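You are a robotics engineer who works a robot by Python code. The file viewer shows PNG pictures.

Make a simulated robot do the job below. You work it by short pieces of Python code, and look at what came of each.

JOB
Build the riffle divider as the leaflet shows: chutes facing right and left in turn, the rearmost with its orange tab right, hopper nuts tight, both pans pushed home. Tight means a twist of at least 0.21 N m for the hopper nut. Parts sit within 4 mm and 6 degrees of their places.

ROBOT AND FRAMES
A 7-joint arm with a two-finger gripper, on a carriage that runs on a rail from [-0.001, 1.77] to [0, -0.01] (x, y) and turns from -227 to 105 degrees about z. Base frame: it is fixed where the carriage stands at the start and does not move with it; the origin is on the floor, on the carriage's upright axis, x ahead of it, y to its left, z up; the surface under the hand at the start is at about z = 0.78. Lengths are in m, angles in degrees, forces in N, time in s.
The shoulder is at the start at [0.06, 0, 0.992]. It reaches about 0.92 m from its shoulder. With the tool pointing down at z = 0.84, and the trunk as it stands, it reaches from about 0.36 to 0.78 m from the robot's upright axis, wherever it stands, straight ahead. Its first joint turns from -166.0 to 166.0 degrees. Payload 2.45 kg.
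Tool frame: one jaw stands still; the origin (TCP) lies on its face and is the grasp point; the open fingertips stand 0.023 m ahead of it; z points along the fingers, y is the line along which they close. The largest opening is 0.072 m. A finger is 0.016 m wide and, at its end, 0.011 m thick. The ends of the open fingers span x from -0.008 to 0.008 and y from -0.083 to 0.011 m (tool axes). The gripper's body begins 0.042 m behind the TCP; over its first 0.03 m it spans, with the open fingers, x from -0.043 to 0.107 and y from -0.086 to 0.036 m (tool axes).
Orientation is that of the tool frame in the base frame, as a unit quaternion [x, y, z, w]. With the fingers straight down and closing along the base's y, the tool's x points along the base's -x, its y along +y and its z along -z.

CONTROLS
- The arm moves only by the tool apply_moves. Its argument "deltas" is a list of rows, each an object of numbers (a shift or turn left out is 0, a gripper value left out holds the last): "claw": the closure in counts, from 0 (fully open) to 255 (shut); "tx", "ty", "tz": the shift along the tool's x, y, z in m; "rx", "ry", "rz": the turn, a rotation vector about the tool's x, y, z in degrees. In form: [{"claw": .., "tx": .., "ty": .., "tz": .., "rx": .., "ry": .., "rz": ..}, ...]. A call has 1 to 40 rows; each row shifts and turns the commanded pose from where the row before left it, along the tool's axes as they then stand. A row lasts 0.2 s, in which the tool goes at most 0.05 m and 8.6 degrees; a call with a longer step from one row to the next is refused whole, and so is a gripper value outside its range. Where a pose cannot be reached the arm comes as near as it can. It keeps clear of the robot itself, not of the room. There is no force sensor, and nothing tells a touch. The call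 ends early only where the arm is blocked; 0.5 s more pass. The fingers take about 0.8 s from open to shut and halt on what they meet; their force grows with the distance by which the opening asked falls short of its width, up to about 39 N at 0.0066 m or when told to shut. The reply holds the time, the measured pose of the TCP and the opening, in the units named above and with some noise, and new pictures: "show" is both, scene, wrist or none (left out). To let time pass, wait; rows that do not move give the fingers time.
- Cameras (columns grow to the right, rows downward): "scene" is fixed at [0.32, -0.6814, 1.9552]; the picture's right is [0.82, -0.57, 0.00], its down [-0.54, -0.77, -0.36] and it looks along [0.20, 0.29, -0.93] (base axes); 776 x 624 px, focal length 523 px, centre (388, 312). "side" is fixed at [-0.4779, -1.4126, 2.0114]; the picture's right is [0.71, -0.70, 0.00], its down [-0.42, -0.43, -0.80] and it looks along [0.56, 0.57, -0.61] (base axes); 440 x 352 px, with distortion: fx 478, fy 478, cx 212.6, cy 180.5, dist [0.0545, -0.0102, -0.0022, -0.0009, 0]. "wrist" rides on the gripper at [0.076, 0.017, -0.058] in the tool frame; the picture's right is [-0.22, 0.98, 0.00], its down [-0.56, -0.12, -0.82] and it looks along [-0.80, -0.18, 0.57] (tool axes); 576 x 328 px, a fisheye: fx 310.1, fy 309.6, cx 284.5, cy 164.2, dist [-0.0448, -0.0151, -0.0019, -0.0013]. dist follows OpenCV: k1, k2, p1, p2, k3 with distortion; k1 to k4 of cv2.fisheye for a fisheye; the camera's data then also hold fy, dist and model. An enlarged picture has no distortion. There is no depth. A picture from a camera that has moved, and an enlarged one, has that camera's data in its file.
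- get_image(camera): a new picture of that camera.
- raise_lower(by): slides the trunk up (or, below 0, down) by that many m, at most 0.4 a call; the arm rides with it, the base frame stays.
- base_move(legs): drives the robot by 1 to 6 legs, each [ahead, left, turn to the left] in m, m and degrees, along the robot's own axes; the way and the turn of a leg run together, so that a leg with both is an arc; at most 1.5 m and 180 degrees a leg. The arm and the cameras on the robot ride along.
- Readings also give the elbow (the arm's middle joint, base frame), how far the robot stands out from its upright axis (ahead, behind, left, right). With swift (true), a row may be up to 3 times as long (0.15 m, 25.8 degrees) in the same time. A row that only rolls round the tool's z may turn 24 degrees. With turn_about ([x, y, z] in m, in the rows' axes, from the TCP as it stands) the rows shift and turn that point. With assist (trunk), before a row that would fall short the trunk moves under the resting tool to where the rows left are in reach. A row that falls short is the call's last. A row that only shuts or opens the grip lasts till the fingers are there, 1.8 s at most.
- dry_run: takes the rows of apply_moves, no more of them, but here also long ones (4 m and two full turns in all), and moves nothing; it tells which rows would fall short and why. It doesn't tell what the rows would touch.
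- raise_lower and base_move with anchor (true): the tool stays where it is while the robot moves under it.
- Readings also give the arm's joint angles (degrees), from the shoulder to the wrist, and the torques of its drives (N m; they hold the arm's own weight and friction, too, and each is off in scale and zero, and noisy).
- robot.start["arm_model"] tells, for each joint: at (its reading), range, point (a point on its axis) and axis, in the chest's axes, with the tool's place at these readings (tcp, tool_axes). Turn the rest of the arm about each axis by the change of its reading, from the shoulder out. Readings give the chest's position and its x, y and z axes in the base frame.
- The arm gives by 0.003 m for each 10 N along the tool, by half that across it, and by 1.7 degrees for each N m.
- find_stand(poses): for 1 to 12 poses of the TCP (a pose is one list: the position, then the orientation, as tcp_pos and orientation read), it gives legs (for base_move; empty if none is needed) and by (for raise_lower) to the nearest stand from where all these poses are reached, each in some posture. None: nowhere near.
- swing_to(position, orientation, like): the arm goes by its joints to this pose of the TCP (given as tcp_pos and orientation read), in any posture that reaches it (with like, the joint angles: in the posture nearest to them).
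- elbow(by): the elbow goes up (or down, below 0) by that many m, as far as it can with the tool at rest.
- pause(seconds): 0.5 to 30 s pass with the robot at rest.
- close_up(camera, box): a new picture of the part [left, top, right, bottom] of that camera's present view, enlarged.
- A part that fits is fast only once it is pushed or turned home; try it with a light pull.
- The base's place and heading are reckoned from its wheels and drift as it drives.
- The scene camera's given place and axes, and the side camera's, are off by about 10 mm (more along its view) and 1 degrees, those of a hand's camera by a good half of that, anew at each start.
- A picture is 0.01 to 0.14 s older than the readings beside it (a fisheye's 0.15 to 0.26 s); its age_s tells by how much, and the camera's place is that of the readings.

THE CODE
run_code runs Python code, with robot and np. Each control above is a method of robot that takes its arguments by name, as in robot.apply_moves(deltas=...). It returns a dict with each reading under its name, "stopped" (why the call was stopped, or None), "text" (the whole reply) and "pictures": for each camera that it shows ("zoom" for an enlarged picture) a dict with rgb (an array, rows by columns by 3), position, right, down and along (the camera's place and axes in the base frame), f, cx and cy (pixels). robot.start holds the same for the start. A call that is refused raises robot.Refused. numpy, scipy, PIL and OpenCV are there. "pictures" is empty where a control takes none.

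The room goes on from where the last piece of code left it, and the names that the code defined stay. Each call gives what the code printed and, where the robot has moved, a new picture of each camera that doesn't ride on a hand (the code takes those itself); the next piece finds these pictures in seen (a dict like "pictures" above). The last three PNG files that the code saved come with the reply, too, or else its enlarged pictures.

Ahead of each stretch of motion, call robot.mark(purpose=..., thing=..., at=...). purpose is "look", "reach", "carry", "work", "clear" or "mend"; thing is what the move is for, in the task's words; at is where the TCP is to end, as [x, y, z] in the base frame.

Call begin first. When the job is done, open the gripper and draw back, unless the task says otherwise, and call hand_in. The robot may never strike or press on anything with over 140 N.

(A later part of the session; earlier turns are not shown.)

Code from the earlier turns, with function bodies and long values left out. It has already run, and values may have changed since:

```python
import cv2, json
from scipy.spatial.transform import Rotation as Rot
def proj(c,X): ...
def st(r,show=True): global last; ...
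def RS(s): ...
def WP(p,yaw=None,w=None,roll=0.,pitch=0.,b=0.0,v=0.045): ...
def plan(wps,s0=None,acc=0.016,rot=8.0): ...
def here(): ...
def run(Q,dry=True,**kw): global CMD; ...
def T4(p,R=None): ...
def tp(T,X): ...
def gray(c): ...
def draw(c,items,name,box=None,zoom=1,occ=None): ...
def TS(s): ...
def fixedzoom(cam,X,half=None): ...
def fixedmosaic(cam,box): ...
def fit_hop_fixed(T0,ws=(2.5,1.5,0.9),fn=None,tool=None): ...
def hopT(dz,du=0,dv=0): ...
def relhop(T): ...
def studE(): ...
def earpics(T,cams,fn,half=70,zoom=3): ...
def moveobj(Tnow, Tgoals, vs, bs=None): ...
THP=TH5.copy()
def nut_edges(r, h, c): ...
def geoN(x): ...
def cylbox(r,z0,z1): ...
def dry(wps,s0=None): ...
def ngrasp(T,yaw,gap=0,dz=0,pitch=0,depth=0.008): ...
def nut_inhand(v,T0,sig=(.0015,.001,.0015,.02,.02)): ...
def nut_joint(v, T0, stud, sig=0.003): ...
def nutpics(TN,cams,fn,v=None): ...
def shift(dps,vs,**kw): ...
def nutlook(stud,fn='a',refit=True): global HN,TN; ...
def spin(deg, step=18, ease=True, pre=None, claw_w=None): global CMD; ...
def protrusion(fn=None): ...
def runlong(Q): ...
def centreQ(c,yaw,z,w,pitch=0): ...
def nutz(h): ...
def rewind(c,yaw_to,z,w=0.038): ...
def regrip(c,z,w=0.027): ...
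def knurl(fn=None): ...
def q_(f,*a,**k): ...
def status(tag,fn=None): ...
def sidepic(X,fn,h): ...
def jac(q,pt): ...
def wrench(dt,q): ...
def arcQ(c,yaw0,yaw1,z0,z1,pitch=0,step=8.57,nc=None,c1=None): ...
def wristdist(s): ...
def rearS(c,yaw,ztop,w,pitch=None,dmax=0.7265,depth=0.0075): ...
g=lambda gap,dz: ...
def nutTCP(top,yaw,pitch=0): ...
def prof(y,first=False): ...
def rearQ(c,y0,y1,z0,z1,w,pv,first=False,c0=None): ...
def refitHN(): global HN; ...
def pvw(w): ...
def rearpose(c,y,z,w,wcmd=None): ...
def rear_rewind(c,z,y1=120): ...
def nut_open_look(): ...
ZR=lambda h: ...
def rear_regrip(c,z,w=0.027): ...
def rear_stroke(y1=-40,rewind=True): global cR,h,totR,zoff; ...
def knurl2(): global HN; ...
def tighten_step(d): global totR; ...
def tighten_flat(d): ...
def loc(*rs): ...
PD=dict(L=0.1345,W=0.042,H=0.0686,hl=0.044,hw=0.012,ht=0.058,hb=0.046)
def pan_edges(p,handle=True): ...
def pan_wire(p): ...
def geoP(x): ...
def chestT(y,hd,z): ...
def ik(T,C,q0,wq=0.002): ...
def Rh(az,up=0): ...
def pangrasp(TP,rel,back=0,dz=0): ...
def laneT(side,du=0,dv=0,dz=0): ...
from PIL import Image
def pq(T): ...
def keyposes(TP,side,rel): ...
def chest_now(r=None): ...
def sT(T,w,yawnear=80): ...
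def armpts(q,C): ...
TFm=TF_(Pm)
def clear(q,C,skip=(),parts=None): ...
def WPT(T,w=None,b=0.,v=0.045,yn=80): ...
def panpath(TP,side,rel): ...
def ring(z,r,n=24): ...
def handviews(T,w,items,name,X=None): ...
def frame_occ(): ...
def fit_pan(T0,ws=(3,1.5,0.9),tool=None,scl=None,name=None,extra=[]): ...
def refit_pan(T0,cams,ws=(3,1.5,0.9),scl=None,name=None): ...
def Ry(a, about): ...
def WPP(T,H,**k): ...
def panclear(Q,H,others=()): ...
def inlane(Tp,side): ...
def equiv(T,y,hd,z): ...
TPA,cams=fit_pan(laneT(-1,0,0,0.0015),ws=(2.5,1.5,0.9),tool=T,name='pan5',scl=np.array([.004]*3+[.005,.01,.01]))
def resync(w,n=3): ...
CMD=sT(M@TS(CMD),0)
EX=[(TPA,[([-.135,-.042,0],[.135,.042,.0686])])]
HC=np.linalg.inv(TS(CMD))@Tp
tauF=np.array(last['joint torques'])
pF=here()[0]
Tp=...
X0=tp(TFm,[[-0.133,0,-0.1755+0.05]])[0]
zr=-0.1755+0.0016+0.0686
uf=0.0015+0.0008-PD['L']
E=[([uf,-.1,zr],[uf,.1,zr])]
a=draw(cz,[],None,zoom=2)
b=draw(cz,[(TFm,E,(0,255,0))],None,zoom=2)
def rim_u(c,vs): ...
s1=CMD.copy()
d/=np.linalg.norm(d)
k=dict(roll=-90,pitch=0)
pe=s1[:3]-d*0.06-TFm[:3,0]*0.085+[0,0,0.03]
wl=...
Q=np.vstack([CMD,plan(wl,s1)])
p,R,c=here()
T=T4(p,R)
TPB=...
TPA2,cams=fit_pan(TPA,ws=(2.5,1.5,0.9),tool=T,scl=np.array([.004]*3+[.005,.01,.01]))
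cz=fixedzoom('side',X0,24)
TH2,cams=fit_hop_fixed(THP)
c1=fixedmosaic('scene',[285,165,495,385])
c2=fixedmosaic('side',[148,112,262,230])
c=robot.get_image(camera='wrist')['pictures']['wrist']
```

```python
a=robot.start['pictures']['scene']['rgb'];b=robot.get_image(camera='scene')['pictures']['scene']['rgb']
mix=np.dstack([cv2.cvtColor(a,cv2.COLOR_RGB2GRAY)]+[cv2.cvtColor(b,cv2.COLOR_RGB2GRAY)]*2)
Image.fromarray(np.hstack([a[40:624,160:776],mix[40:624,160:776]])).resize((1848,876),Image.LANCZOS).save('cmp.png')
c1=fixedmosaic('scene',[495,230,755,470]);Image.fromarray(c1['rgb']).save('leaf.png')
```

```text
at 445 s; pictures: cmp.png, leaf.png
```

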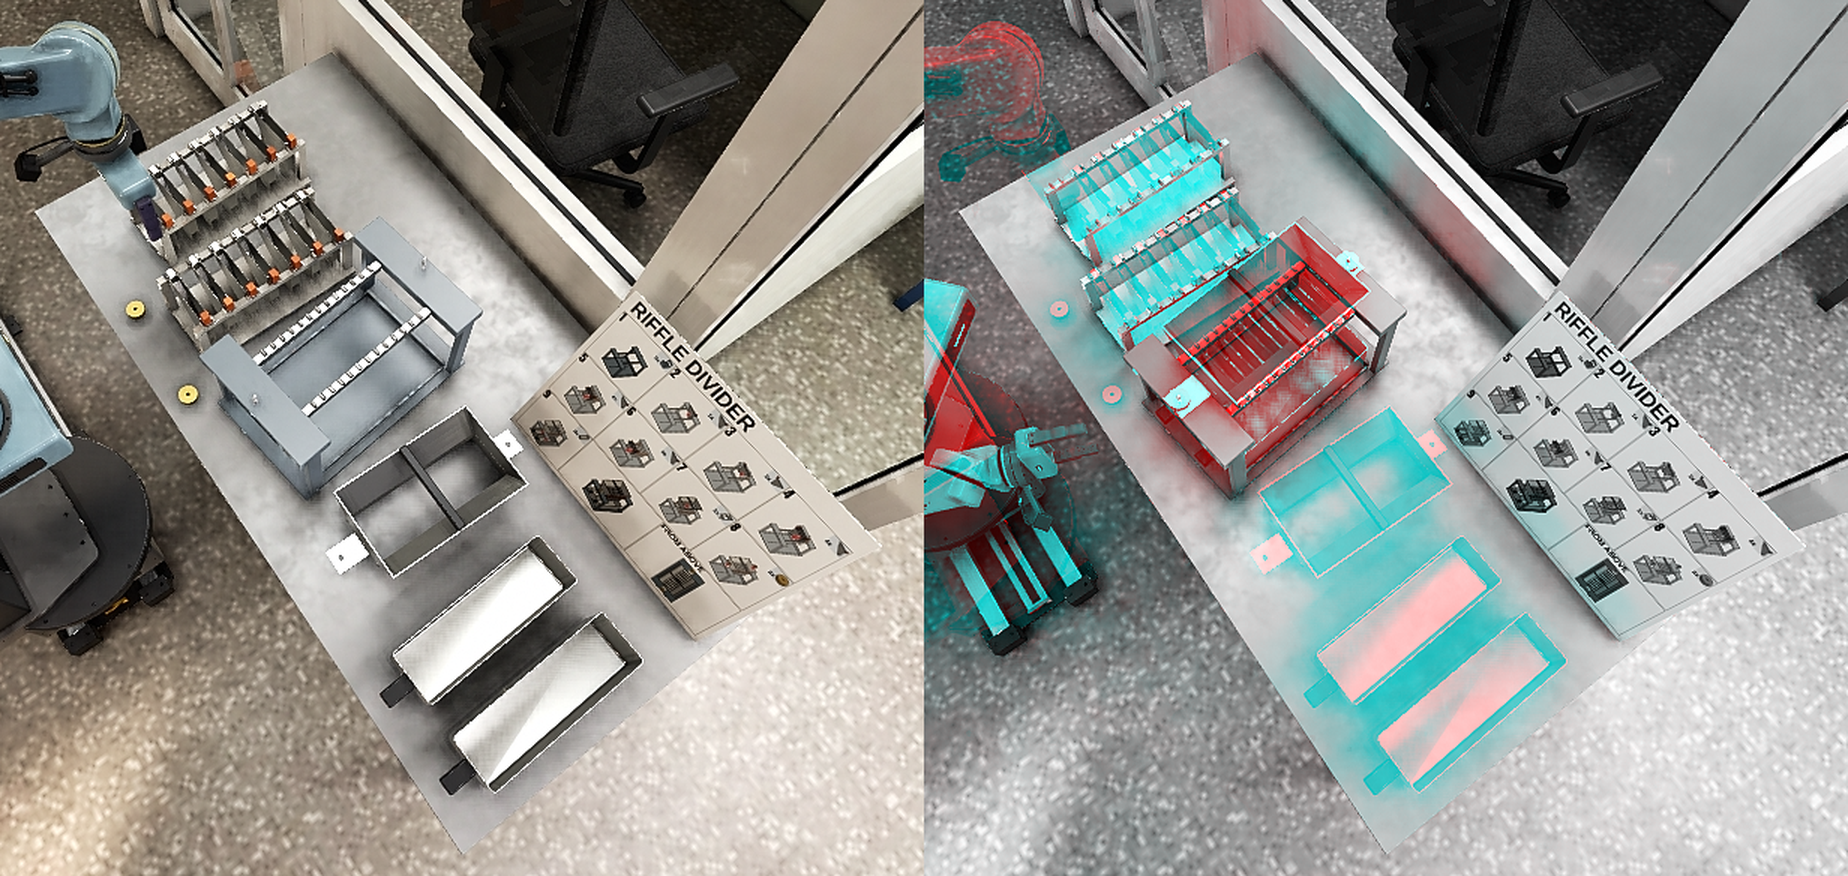

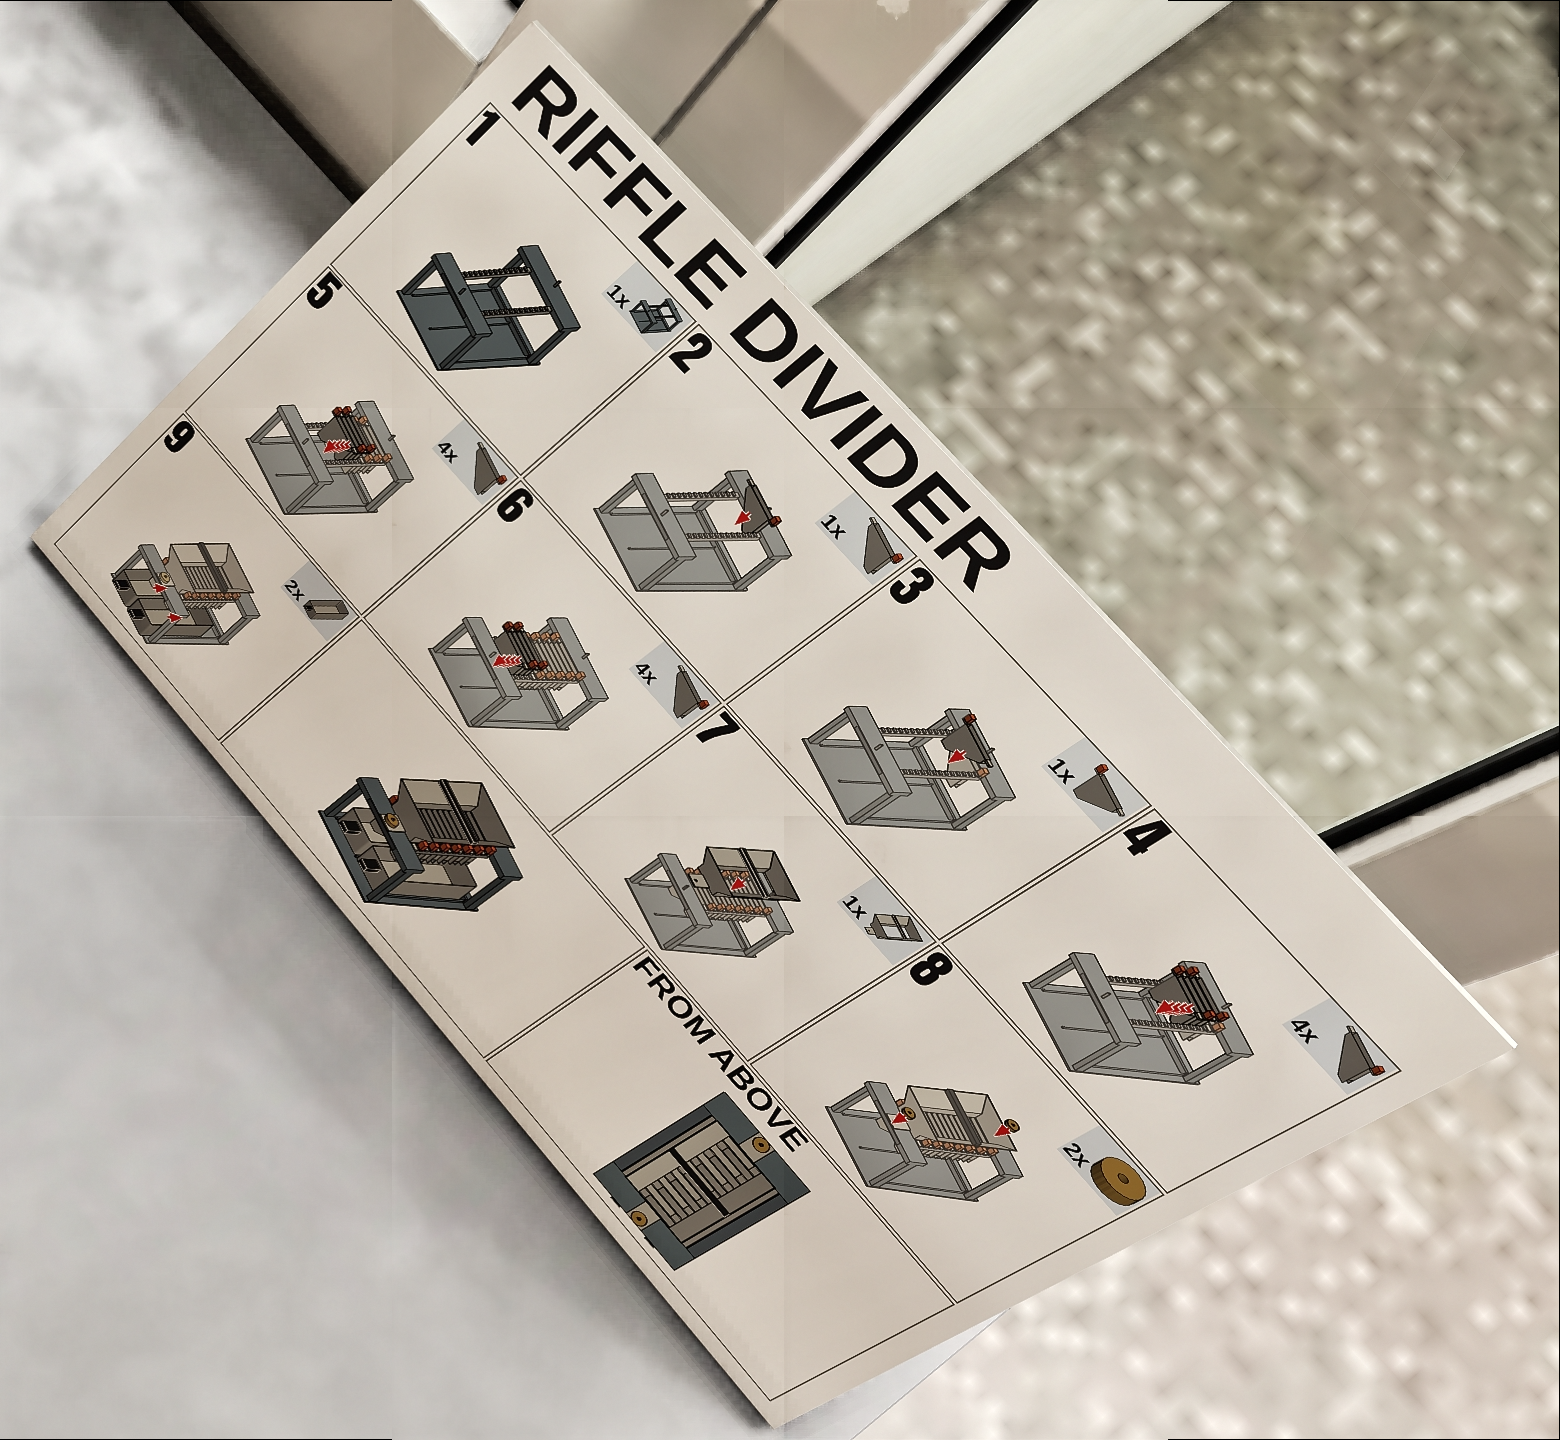

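Request:
hand_in()

```text
Handed in.
```

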